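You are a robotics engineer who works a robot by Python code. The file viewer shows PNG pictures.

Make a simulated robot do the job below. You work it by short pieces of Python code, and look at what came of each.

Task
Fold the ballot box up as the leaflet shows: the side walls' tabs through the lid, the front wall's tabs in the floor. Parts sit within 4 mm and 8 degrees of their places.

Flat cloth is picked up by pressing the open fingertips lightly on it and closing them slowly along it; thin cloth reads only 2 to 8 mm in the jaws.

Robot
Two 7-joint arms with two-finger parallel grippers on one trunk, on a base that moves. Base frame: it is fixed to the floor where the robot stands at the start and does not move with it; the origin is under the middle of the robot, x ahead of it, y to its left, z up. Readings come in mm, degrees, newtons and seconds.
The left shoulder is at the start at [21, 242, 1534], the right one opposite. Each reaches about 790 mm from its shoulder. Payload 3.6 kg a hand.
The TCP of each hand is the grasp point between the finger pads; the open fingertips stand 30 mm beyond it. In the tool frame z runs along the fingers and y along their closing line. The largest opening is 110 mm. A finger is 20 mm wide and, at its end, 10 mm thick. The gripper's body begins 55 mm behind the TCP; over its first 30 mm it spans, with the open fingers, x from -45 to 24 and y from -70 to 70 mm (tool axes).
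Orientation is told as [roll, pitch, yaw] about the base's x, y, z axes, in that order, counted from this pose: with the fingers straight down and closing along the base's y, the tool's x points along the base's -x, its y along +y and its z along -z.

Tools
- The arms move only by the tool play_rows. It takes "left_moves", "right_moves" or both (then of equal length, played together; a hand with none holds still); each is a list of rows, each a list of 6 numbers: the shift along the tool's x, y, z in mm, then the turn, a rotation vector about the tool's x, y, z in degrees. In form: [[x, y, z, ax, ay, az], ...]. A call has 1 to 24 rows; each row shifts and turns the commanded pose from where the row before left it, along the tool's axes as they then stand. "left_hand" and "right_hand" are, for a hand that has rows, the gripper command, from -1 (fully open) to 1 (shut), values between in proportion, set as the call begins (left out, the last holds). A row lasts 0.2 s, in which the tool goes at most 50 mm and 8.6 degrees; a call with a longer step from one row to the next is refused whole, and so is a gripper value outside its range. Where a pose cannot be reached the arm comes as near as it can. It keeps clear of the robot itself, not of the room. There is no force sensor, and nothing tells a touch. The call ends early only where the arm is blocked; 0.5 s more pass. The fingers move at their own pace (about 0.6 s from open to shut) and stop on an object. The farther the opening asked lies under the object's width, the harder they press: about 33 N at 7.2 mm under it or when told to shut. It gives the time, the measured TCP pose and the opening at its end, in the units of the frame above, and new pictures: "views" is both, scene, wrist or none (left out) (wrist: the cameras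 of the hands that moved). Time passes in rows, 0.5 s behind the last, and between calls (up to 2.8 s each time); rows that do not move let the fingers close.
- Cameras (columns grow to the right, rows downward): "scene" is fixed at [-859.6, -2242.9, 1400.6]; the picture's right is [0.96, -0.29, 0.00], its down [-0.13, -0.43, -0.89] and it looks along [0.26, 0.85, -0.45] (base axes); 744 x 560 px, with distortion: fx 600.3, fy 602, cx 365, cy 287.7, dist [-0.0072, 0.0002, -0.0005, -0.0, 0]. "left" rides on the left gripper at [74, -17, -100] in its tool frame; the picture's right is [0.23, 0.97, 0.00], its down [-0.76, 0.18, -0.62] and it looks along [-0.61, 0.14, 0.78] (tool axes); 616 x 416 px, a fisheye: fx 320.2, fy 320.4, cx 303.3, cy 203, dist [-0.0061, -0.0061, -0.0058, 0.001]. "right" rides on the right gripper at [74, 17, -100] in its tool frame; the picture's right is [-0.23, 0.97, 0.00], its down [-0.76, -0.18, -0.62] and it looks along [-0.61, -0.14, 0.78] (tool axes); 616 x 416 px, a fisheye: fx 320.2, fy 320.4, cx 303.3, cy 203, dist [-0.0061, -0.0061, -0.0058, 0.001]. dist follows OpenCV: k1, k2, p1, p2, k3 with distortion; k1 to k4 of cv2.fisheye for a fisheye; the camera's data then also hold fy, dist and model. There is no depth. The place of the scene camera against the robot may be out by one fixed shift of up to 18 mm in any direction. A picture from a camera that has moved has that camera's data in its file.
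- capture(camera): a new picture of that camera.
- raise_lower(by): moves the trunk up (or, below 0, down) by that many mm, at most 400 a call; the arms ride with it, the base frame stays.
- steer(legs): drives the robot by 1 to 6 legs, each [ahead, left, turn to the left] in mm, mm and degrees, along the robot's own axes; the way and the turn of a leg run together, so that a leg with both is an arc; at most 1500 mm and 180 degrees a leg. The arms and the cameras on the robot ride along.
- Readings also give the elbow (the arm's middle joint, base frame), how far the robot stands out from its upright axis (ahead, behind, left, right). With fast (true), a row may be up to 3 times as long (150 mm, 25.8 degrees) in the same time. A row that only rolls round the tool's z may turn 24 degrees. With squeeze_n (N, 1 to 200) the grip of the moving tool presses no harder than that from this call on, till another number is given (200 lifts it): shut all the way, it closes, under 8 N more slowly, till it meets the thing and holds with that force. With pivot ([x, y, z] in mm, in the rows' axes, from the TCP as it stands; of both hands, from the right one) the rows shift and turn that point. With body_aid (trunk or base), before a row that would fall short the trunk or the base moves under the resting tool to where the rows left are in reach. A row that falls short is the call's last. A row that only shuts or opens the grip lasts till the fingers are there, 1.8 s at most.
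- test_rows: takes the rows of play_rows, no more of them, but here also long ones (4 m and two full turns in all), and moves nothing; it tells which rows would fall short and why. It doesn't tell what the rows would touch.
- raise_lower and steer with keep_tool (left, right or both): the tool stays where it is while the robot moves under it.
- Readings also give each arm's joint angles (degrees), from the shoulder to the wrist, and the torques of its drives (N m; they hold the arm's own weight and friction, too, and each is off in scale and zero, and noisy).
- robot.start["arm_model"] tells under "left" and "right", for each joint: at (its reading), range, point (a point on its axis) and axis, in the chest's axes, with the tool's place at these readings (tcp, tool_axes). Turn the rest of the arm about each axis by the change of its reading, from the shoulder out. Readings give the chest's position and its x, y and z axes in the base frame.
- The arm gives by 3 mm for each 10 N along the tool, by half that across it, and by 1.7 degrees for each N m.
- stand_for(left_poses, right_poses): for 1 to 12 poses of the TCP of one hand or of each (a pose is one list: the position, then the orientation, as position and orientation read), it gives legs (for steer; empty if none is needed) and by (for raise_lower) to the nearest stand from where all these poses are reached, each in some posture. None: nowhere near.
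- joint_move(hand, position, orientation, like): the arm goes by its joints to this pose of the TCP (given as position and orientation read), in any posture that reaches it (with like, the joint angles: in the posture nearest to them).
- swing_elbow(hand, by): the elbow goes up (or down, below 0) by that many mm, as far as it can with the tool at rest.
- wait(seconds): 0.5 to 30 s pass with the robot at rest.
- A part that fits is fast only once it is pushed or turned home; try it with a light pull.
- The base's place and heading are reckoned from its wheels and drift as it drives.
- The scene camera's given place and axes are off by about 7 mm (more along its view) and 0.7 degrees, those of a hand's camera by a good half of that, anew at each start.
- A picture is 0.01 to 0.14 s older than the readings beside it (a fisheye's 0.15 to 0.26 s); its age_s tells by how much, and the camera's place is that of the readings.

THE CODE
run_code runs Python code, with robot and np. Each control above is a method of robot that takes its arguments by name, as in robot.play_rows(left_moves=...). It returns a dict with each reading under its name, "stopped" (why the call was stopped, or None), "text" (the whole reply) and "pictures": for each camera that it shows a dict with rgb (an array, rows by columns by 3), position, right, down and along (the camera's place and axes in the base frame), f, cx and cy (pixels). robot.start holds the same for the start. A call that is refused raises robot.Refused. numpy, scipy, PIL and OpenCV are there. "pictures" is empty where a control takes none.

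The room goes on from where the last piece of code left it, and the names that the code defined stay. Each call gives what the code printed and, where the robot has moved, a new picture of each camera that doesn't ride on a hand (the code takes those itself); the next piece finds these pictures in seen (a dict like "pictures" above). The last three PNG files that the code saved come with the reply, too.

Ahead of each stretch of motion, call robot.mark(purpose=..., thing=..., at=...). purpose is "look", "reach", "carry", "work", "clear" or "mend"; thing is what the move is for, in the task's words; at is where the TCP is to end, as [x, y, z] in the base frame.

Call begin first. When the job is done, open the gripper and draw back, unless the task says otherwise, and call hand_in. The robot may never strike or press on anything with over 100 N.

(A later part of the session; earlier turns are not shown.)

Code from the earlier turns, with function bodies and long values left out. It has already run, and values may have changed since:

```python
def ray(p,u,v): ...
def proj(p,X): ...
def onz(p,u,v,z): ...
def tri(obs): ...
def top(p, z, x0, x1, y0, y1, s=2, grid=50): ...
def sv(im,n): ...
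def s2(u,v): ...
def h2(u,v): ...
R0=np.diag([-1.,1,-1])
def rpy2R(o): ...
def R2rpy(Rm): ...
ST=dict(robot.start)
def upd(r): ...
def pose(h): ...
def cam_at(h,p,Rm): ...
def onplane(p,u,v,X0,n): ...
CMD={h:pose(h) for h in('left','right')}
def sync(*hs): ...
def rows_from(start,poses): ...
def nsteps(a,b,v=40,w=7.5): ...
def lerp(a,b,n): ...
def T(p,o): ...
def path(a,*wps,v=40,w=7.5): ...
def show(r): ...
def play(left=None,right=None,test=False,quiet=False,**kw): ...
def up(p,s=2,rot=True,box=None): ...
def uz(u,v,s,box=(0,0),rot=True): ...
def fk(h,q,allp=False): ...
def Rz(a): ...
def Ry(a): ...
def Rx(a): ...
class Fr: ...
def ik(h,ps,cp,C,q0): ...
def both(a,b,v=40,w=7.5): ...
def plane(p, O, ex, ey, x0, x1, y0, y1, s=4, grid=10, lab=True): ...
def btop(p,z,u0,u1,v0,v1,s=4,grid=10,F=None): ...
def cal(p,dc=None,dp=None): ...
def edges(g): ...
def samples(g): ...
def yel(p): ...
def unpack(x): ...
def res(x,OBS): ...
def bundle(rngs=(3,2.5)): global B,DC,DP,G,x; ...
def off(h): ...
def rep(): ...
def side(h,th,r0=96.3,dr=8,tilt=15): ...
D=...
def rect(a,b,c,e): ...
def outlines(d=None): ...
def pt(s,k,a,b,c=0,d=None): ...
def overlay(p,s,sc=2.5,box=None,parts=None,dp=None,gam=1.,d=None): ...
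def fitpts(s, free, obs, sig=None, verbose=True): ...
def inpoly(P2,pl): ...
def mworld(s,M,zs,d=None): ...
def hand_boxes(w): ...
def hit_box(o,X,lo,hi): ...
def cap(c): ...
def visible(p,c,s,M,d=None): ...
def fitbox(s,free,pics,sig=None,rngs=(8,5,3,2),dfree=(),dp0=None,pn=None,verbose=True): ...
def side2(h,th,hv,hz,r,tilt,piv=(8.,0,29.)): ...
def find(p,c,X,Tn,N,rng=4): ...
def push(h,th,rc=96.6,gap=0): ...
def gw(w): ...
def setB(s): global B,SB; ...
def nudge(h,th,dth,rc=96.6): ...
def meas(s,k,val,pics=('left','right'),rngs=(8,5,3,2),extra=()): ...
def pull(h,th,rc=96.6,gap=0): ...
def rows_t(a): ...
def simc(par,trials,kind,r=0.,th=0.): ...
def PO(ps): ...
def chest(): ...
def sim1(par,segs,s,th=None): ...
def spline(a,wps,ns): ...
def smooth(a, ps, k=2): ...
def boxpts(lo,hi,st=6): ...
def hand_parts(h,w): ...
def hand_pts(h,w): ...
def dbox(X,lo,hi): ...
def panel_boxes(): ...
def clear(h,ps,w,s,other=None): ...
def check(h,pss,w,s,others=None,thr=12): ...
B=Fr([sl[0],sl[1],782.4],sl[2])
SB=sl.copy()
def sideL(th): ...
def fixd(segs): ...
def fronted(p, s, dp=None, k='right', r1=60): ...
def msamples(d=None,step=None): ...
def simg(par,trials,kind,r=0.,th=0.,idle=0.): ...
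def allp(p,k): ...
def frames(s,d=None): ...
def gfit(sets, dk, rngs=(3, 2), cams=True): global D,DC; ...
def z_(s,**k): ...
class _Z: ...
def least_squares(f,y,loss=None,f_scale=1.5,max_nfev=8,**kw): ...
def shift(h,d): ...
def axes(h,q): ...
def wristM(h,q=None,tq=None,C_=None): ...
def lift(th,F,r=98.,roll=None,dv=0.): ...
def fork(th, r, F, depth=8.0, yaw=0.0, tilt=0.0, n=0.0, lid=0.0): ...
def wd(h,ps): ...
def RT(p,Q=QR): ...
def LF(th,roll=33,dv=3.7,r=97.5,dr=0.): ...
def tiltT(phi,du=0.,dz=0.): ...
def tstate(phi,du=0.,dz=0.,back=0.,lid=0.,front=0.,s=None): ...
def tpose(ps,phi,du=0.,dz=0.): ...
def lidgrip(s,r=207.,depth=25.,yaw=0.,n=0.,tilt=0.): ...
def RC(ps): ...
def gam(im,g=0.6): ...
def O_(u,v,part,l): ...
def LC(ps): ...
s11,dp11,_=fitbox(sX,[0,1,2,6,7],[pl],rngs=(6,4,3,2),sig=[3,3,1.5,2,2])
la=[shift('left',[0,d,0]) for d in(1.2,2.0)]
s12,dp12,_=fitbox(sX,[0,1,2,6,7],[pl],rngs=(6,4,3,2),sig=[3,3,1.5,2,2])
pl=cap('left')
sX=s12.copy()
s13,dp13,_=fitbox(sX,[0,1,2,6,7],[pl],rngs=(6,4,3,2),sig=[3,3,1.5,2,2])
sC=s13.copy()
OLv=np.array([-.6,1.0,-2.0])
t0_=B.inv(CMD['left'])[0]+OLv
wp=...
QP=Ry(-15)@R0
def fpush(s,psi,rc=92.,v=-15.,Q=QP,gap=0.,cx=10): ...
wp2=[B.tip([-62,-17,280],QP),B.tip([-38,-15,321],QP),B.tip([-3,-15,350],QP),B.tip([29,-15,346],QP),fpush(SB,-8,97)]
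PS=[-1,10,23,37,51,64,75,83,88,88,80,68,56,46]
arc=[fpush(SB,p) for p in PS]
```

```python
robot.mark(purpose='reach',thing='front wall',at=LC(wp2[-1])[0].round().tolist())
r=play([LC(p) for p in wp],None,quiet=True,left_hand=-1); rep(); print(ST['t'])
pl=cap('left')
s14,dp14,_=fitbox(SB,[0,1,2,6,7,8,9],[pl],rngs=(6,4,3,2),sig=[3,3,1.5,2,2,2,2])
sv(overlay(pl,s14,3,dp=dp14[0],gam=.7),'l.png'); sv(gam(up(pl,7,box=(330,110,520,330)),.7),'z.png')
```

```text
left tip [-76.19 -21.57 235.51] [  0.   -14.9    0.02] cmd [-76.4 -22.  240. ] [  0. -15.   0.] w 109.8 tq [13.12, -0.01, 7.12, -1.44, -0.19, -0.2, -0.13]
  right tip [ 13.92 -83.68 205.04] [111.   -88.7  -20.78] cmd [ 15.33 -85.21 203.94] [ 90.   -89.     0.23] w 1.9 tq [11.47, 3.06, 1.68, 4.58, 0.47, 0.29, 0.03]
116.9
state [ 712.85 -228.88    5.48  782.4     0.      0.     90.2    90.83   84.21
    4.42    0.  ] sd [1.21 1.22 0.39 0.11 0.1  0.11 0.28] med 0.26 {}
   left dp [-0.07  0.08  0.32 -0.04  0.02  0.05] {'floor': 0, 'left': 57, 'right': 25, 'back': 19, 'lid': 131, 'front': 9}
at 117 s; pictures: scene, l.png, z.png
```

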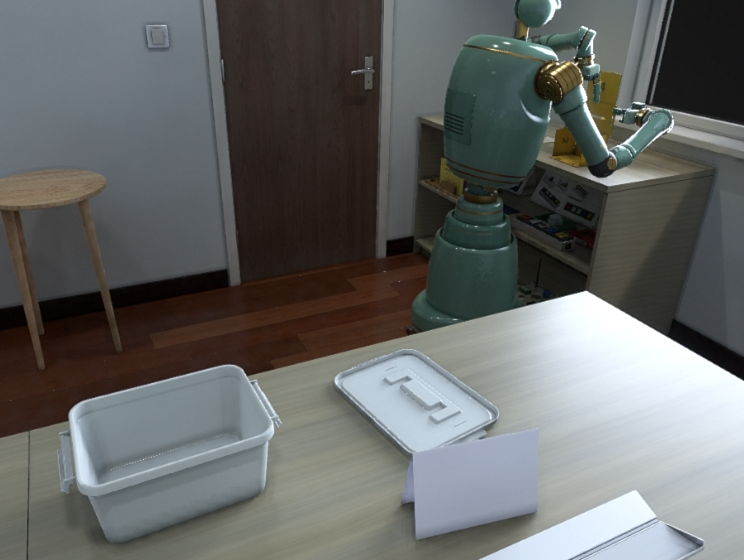

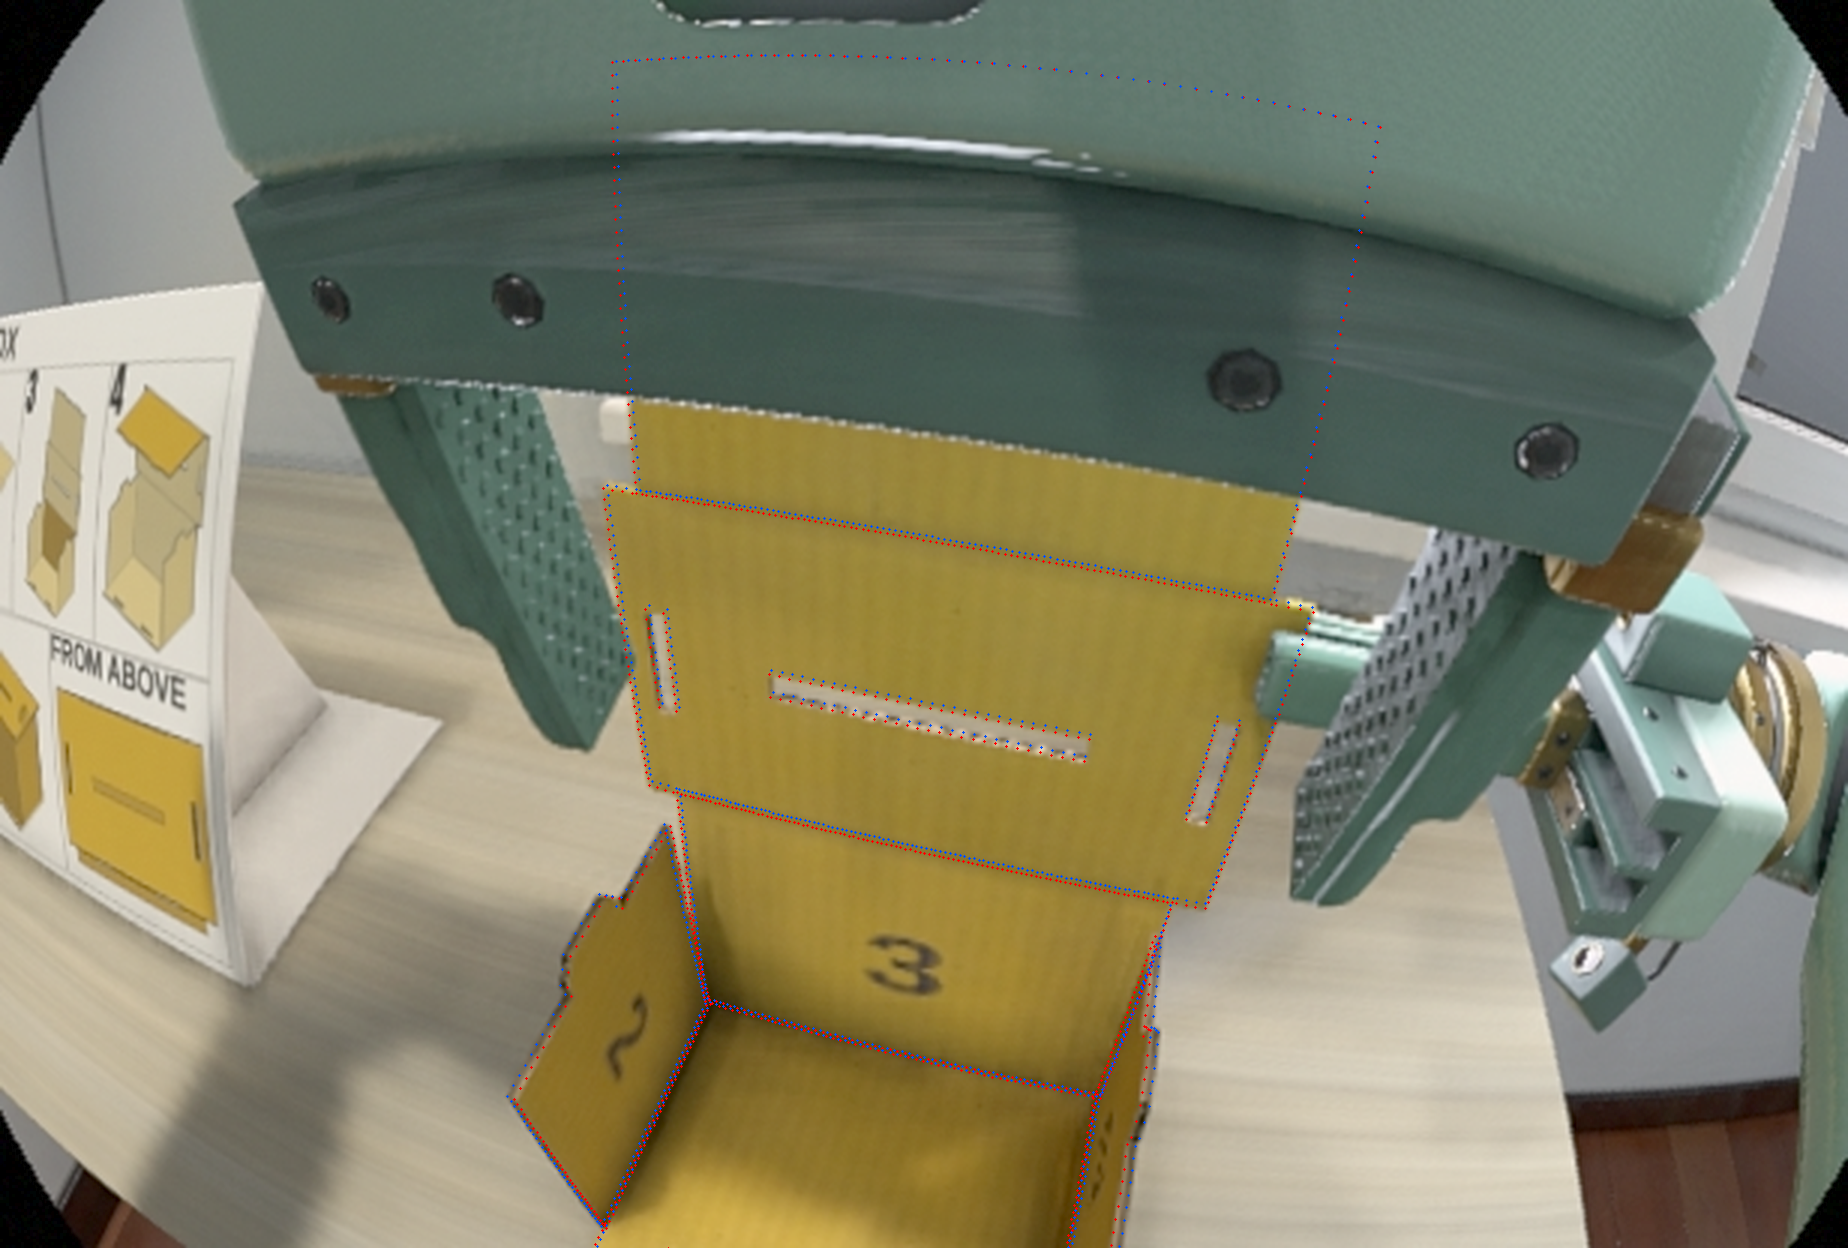

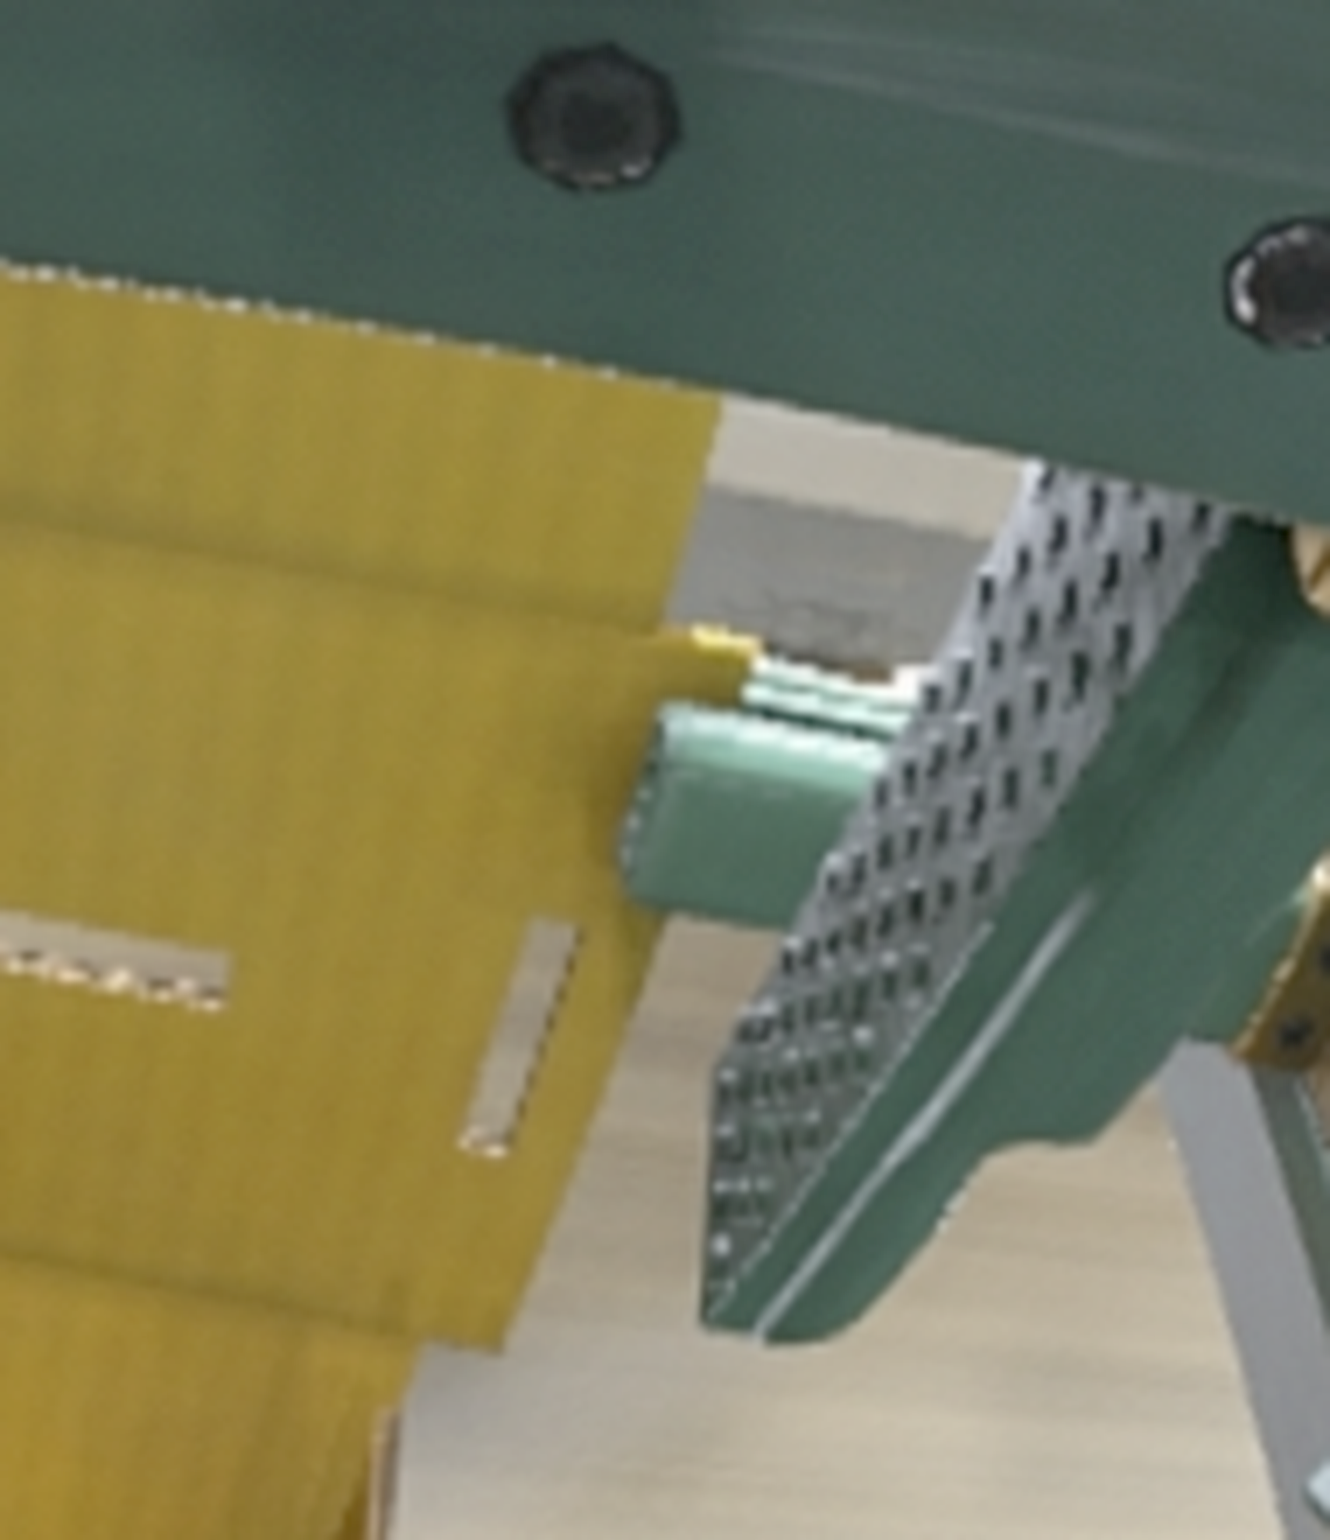

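```python
sC=s14.copy(); sC[2]=5.75; sC[6:8]=89.9,90.5; setB(sC)
OLv=np.array([.1,.4,-4.0])
wp2=[B.tip([-62,-18,279],QP),B.tip([-38,-17,321],QP),B.tip([-3,-17,351],QP),B.tip([30,-17,348],QP),fpush(SB,-8,97,v=-17)]
PS=[-2,8,21,35,49,62,73,82,88,88,81,70,59,50]
arc=[fpush(SB,p,v=-17) for p in PS]
la=[LC(p) for p in wp2+arc]
play(la,None,test=True)
robot.mark(purpose='reach',thing='front wall',at=la[4][0].round().tolist())
r=play(la[:5],None,quiet=True,left_hand=1); rep()
pl=cap('left'); sv(overlay(pl,SB,2,gam=.7),'l0.png')
```

```text
every row is in reach
  left tip [ 40.15 -17.74 323.68] [  0.1  -14.7   -0.15] cmd [ 40.49 -17.4  323.47] [  0. -15.   0.] w 0.2 tq [14.7, 1.24, 7.18, -0.53, -0.29, 0.05, -0.06]
  right tip [ 14.06 -83.12 204.79] [109.4  -88.9  -18.95] cmd [ 15.27 -84.63 203.94] [ 90.   -89.     0.46] w 1.9 tq [11.36, 1.74, 2.2, 4.56, 0.79, 0.41, -0.04]
at 118 s; pictures: scene, l0.png
```

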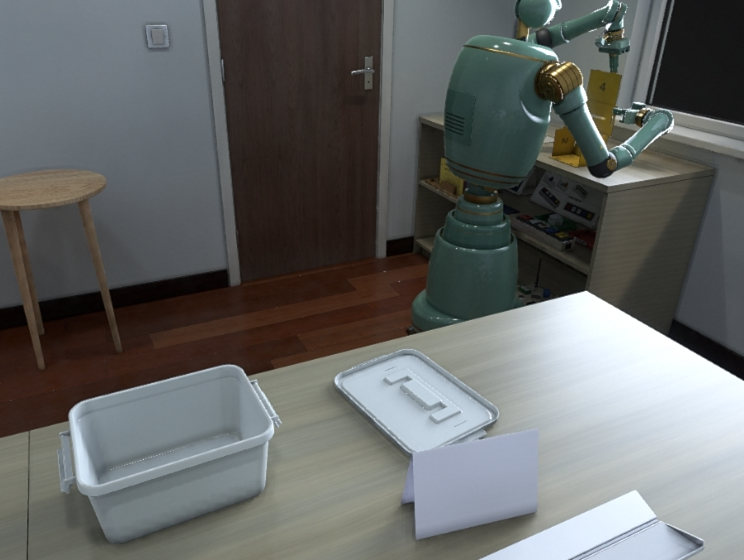

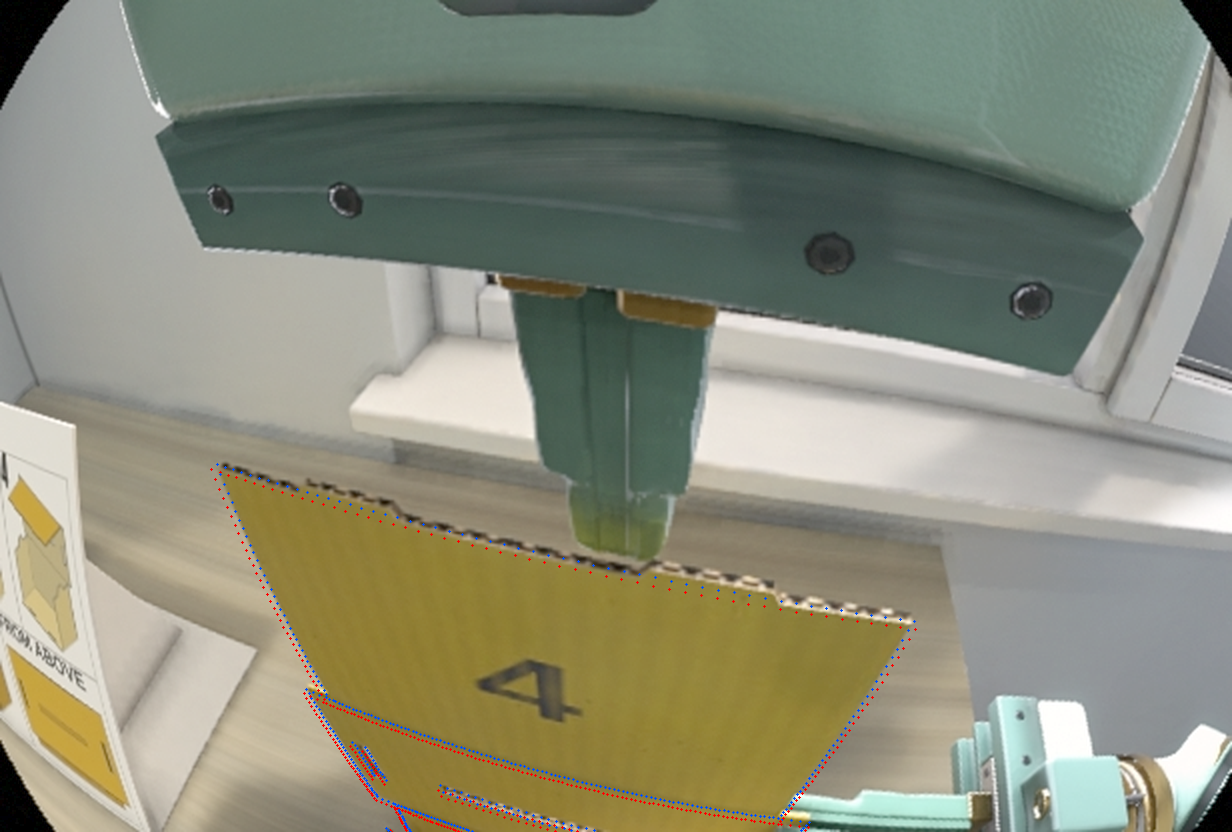

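```python
pTop=pl
robot.mark(purpose='work',thing='front wall',at=la[13][0].round().tolist())
r=play(la[5:],None,quiet=True); rep(); print(ST['t'])
pl=cap('left'); pr=cap('right'); sX=SB.copy(); sX[10]=53
sv(overlay(pl,sX,2,gam=.7),'l.png'); sv(overlay(pr,sX,2,gam=.7),'r.png'); sv(up(cap('scene'),5,False,(500,40,720,200)),'s.png')
```

```text
left tip [-45.74 -16.82 286.97] [  0.1  -14.6   -0.05] cmd [-44.68 -17.4  289.53] [  0. -15.   0.] w 0.2 tq [12.9, 0.7, 7.15, -1.38, -0.3, -0.04, -0.04]
  right tip [ 13.65 -83.18 205.21] [108.1  -88.7  -17.65] cmd [ 15.27 -84.63 203.94] [ 90.   -89.     0.46] w 1.9 tq [11.58, 1.71, 2.29, 4.63, 0.78, 0.49, -0.04]
121.5
at 122 s; pictures: scene, l.png, r.png, s.png
```

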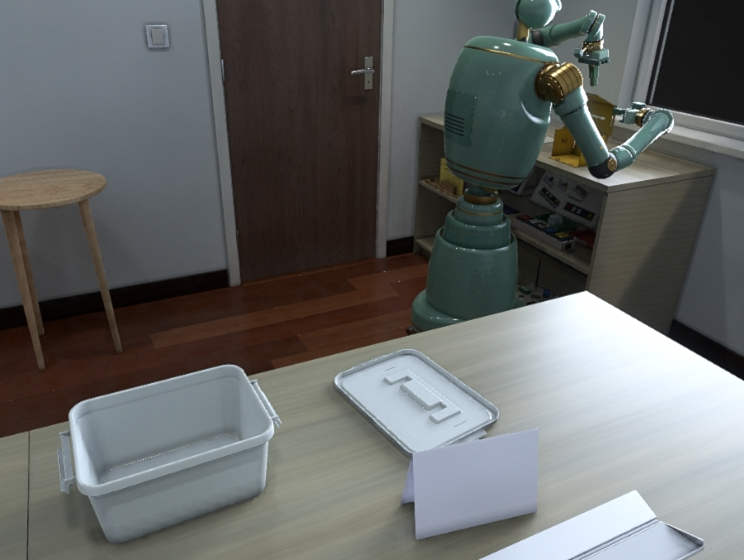

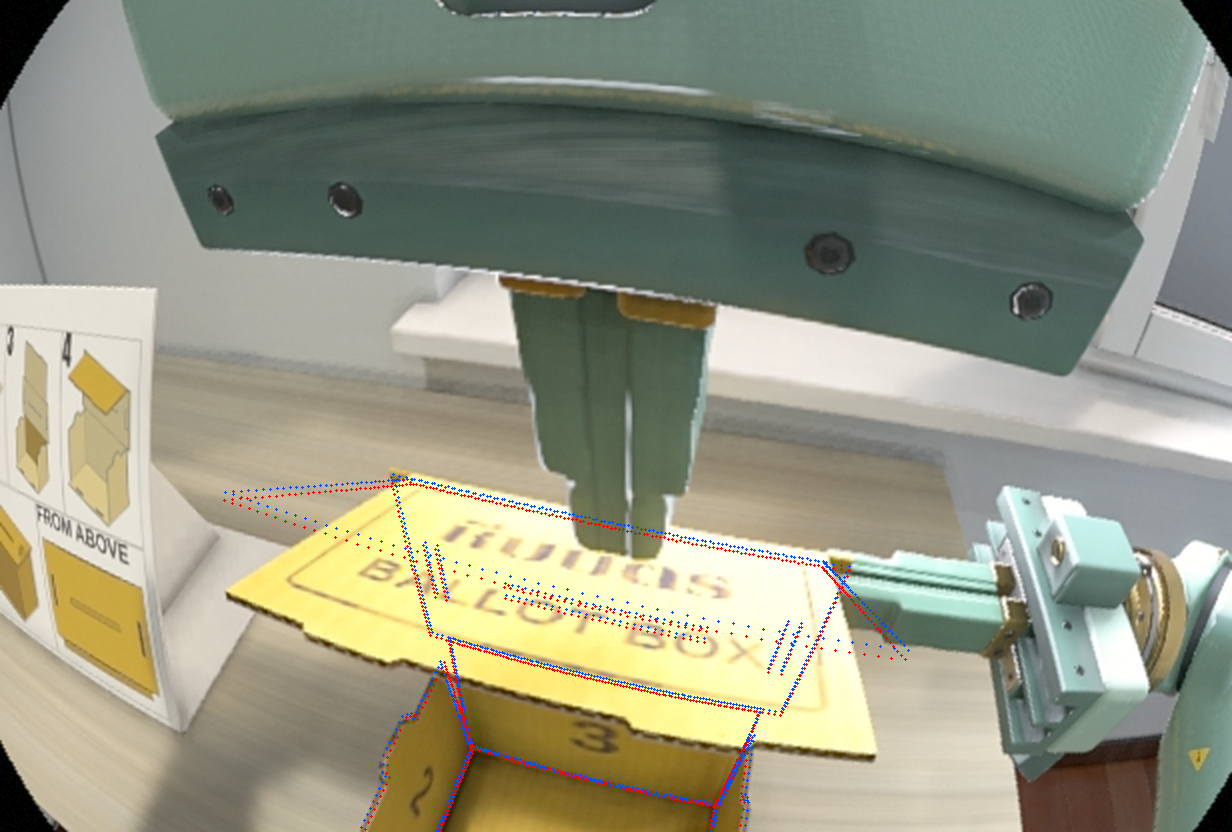

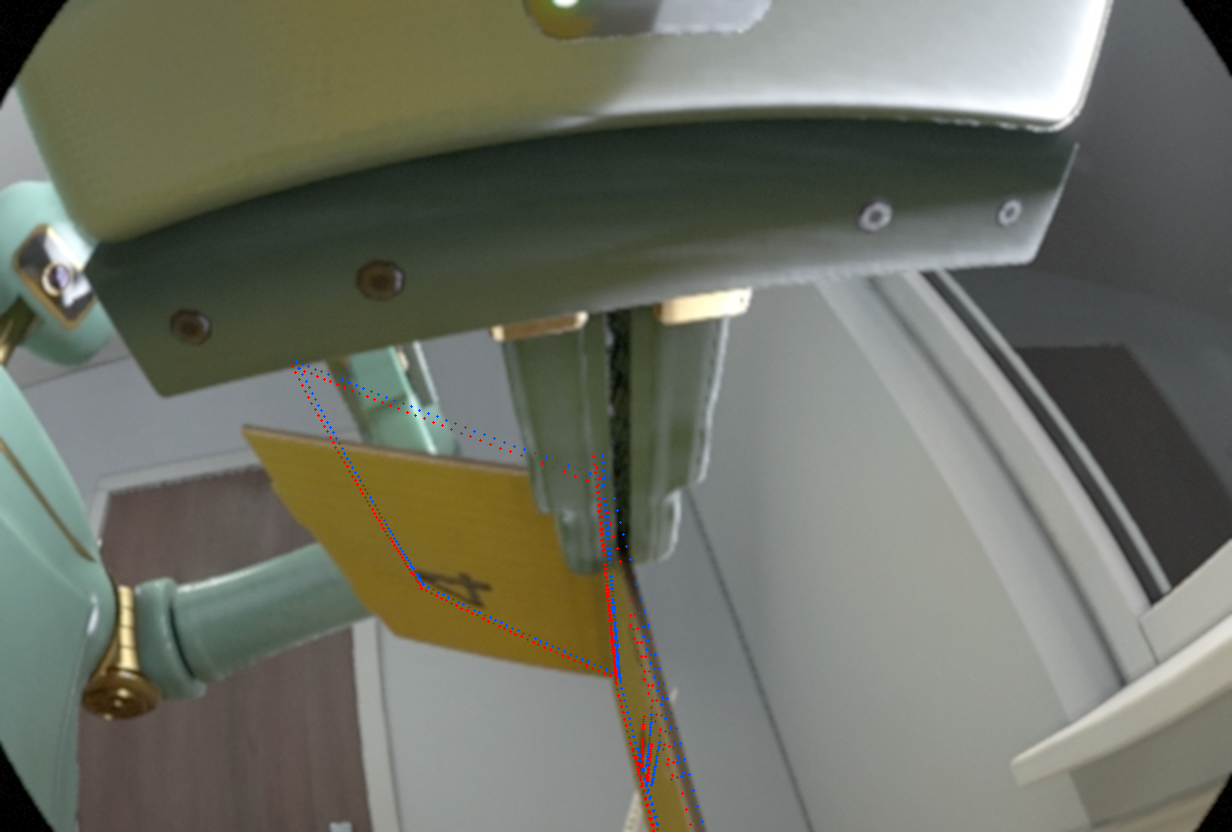

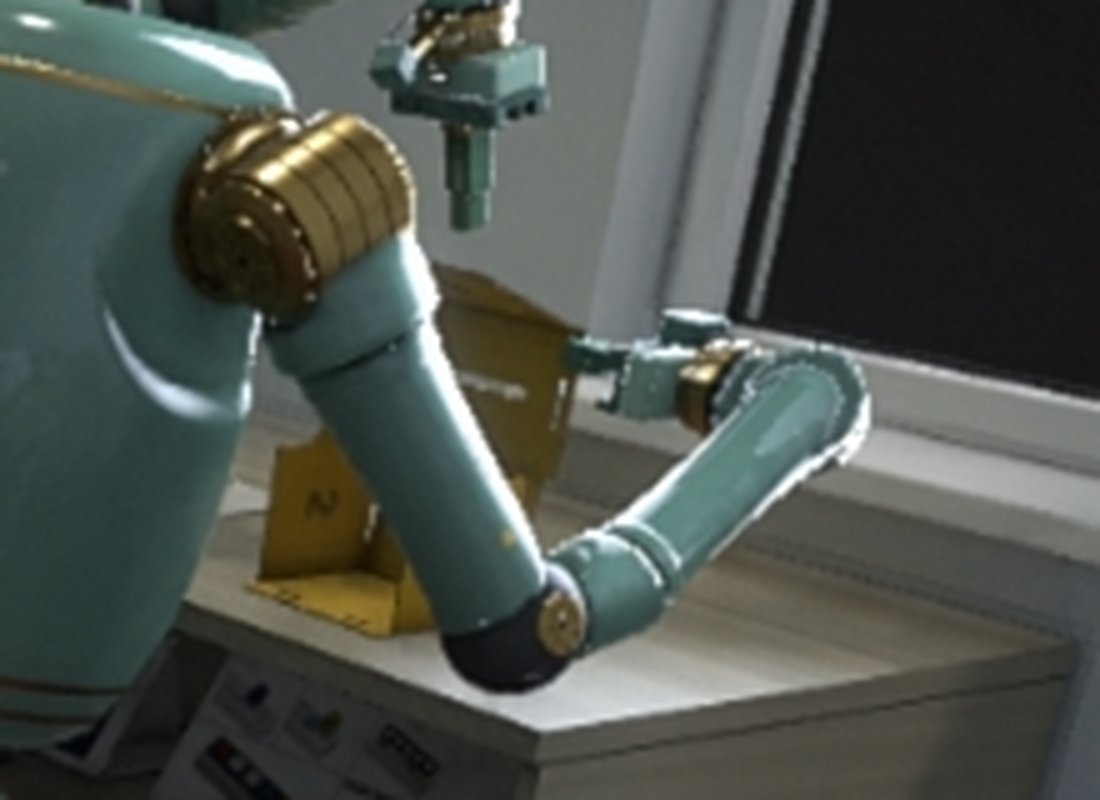

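```python
sX=SB.copy(); sX[10]=70
s15,dp15,_=fitbox(sX,[0,1,2,6,7,8,9,10],[pl],rngs=(10,6,4,3,2),sig=[3,3,1.5,1,1,2,2,5])
s15r,dp15r,_=fitbox(s15,[10],[pr],rngs=(10,6,4,3,2),sig=[5])
sv(overlay(pl,s15,4,dp=dp15[0],gam=.8,box=(90,200,480,416)),'l.png')
sY=SB.copy(); sT2,dpT,_=fitbox(sY,[0,1,2,9,10],[pTop],rngs=(6,4,3,2),sig=[2,2,1,1,1])
o,Rw=frames(sT2)['front']; im1=plane(cal(pTop,dp=dpT[0]),o+Rw@[0,0,1.05],-Rw[:,1],Rw[:,0],-90,90,98,122,8,5)
o,Rw=frames(s15)['front']; im2=plane(cal(pl,dp=dp15[0]),o-Rw@[0,0,1.05],-Rw[:,1],Rw[:,0],-90,90,98,122,8,5)
sv(np.vstack([im1,im2]),'t.png')
```

```text
state [ 709.15 -221.94    5.93  782.4     0.      0.     92.07   87.86   75.39
   18.44   63.02] sd [1.52 1.26 0.39 0.22 0.14 1.06 2.06 1.07] med 0.29 {}
   left dp [ 0.37 -0.35 -0.01  0.68  0.47 -0.07] {'floor': 0, 'left': 34, 'right': 10, 'back': 6, 'lid': 0, 'front': 93}
state [ 709.15 -221.94    5.93  782.4     0.      0.     92.07   87.86   75.39
   18.44   63.21] sd [0.35] med 0.2 {}
   right dp [ 1.59  0.37 -0.01 -1.83  0.   -1.49] {'floor': 0, 'left': 0, 'right': 0, 'back': 0, 'lid': 0, 'front': 75}
state [ 714.91 -228.72    6.    782.4     0.      0.     89.9    90.5    84.21
    4.51    0.05] sd [1.44 1.05 0.38 0.3  0.19] med 0.27 {}
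   left dp [-0.56 -0.06  0.92  0.05  0.2  -0.02] {'floor': 0, 'left': 0, 'right': 0, 'back': 6, 'lid': 71, 'front': 97}
at 122 s; pictures: l.png, t.png
```

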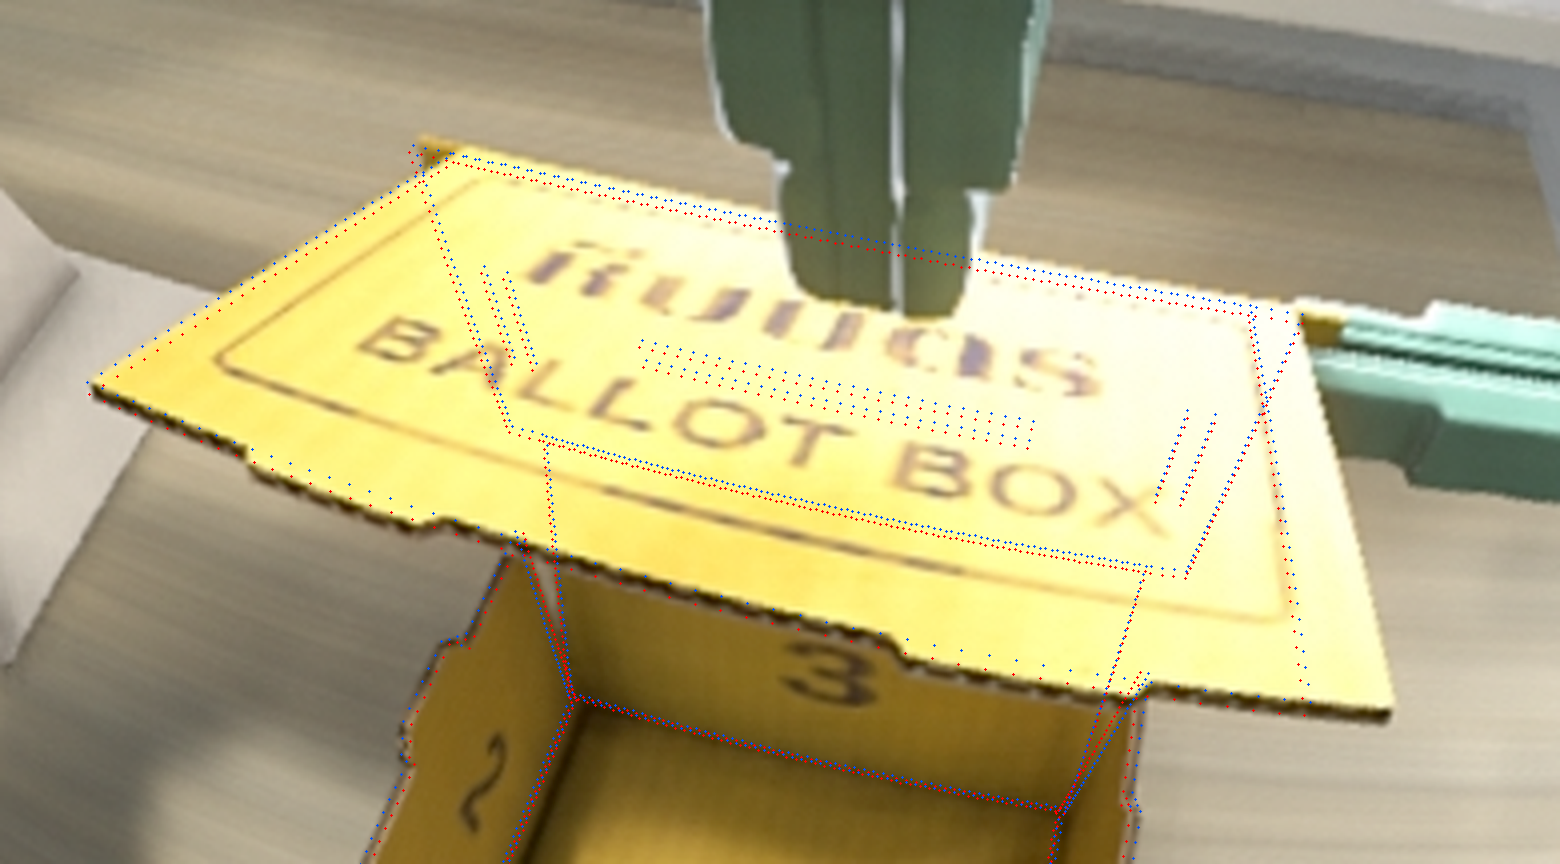

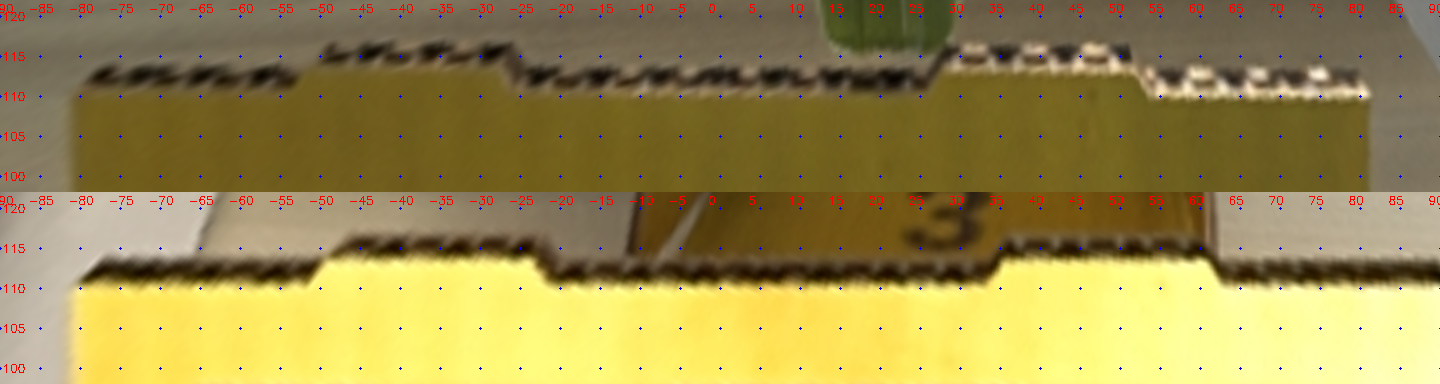

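```python
D['hf']=110.3; ab=D['ab']
bx2=(90,200)
def OL_(u,v,part,l): return (pl,np.array(uz(u,v,4,bx2)),part,l)
obs=[OL_(89,381,'front',(D['hf'],ab,-1.05)),OL_(1392,707,'front',(D['hf'],-ab,-1.05)),OL_(1297,300,'front',(0,-ab,-1.05)),OL_(462,145,'front',(0,ab,-1.05)),OL_(586,703,'floor',(-1,78.7,1.05)),OL_(1062,812,'floor',(-1,-78.7,1.05))]
sX=SB.copy(); sX[10]=70; sX[0]+=1
t=fitpts(sX,[0,1,2,8,9,10],obs,sig=[3,3,1,2,2,10])
s15,dp15,_=fitbox(t,[0,1,2,6,7,8,9,10],[pl],rngs=(3,2,2),sig=[2,2,1,1,1,1,1,2]); print(B.l(s15[[0,1,3]]))
s15r,dp15r,_=fitbox(s15,[10],[pr],rngs=(10,6,4,3,2),sig=[5])
sv(overlay(pl,s15,4,dp=dp15[0],gam=.8,box=(90,200,480,416)),'l.png'); sv(overlay(pr,s15r,4,dp=dp15r[0],gam=.7,box=(100,170,400,416)),'r.png')
```

```text
fit [ 711.76 -228.94    6.45  782.4     0.      0.     89.9    90.5    84.32
    3.67   67.25] res [-0.8 -0.1  0.5  0.4  3.  -4.8 -0.7 -4.   0.3  0.5 -1.6  0.1]
state [ 708.01 -229.67    6.19  782.4     0.      0.     89.95   91.73   81.52
    6.68   69.3 ] sd [1.42 1.08 0.37 0.15 0.16 0.58 1.21 0.63] med 0.33 {}
   left dp [ 0.59  0.25 -5.99  0.35 -0.05  0.04] {'floor': 0, 'left': 32, 'right': 9, 'back': 6, 'lid': 6, 'front': 71}
[-4.89 -0.31  0.  ]
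state [ 708.01 -229.67    6.19  782.4     0.      0.     89.95   91.73   81.52
    6.68   68.03] sd [0.23] med 0.45 {}
   right dp [ 1.69  1.3   0.3  -0.39  0.27 -0.47] {'floor': 0, 'left': 0, 'right': 0, 'back': 0, 'lid': 6, 'front': 106}
at 122 s; pictures: l.png, r.png
```

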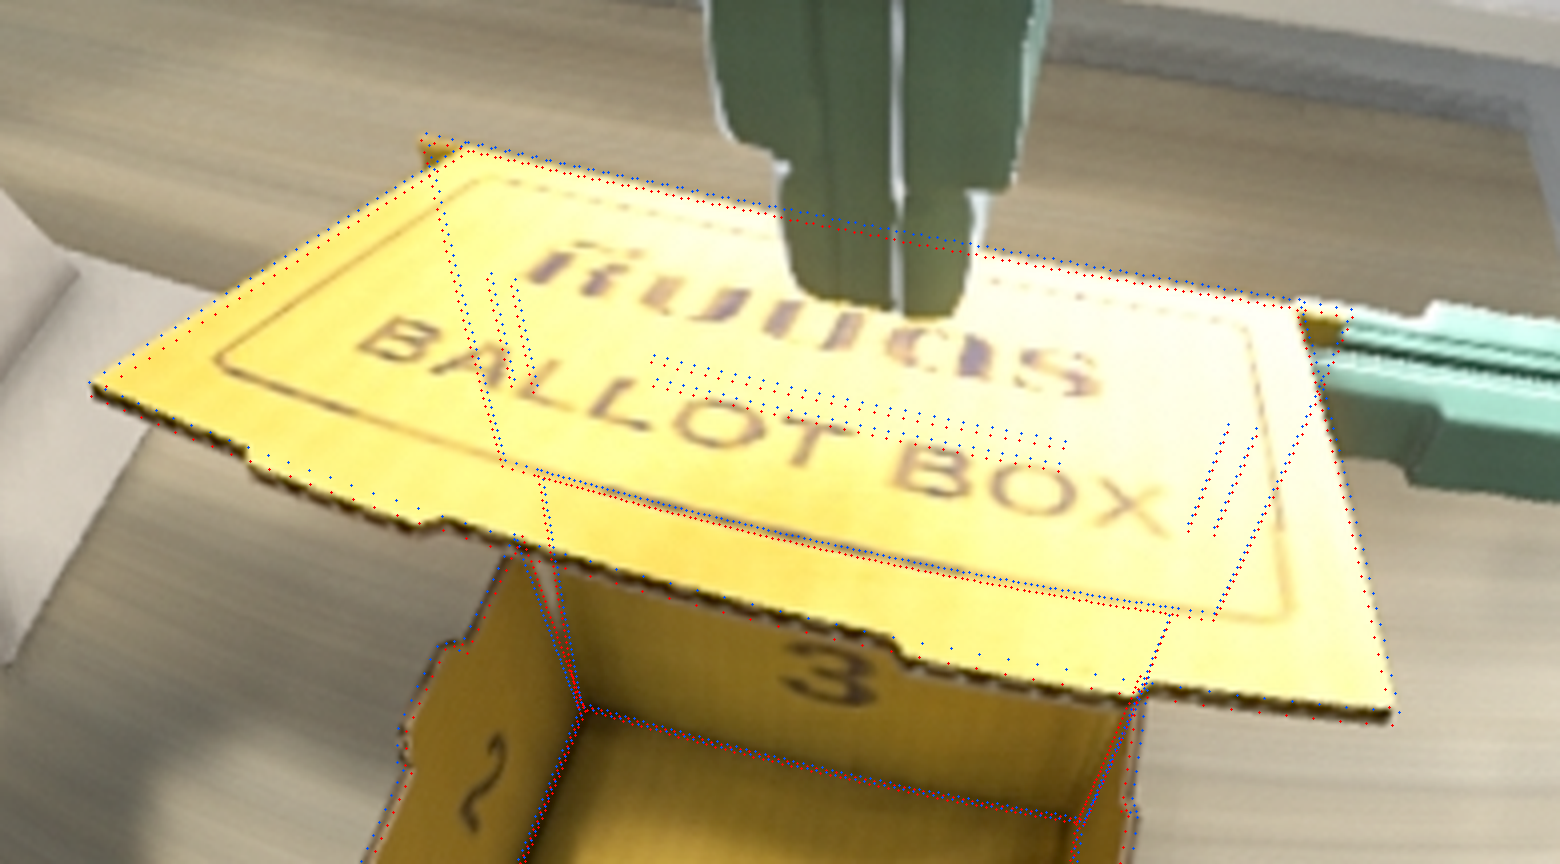

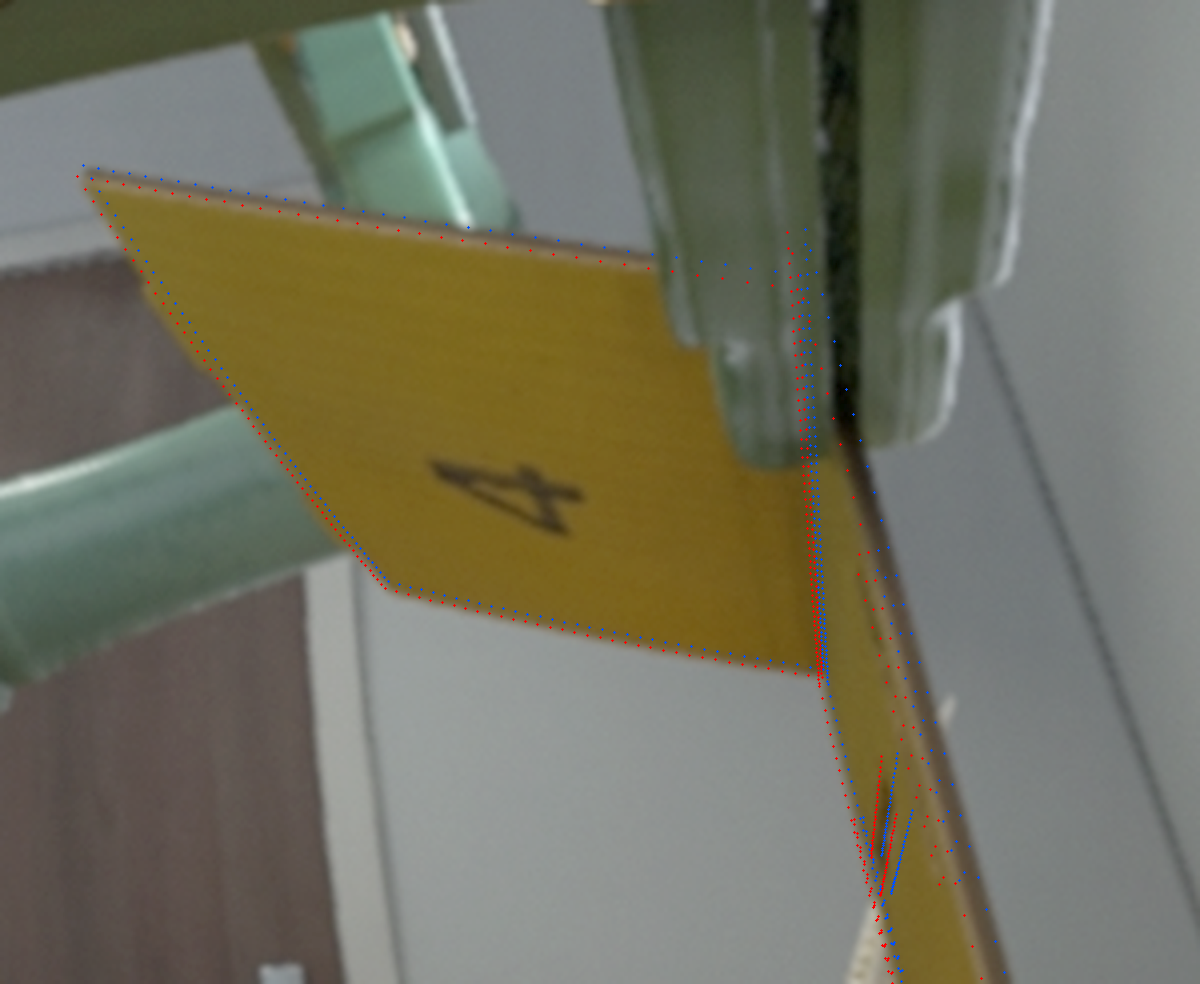

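```python
pl=cap('left'); pr=cap('right'); rep(); print(ST['t'], pl.get('age_s'))
s15,dp15,_=fitbox(np.r_[t[:6],90,90.5,t[8:]],[0,1,2,6,7,8,9,10],[pl],rngs=(5,3,2,2),sig=[2,2,1,1,1,1,1,2]); print(B.l(s15[[0,1,3]]))
sv(overlay(pl,s15,4,dp=dp15[0],gam=.8,box=(90,200,480,416)),'l.png'); sv(gam(up(pl,7,box=(170,310,400,416)),.6),'z.png')
```

```text
left tip [-45.74 -16.82 286.97] [  0.1  -14.6   -0.05] cmd [-44.68 -17.4  289.53] [  0. -15.   0.] w 0.2 tq [12.9, 0.7, 7.15, -1.38, -0.3, -0.04, -0.04]
  right tip [ 13.65 -83.18 205.21] [108.1  -88.7  -17.65] cmd [ 15.27 -84.63 203.94] [ 90.   -89.     0.46] w 1.9 tq [11.58, 1.71, 2.29, 4.63, 0.78, 0.49, -0.04]
121.5 0.192
state [ 707.93 -229.72    6.16  782.4     0.      0.     89.93   91.81   81.63
    6.39   69.54] sd [1.42 1.08 0.37 0.14 0.15 0.56 1.17 0.61] med 0.32 {}
   left dp [ 0.58  0.27 -6.12  0.37 -0.06  0.05] {'floor': 0, 'left': 32, 'right': 9, 'back': 6, 'lid': 6, 'front': 71}
[-4.98 -0.34  0.  ]
at 122 s; pictures: l.png, z.png
```

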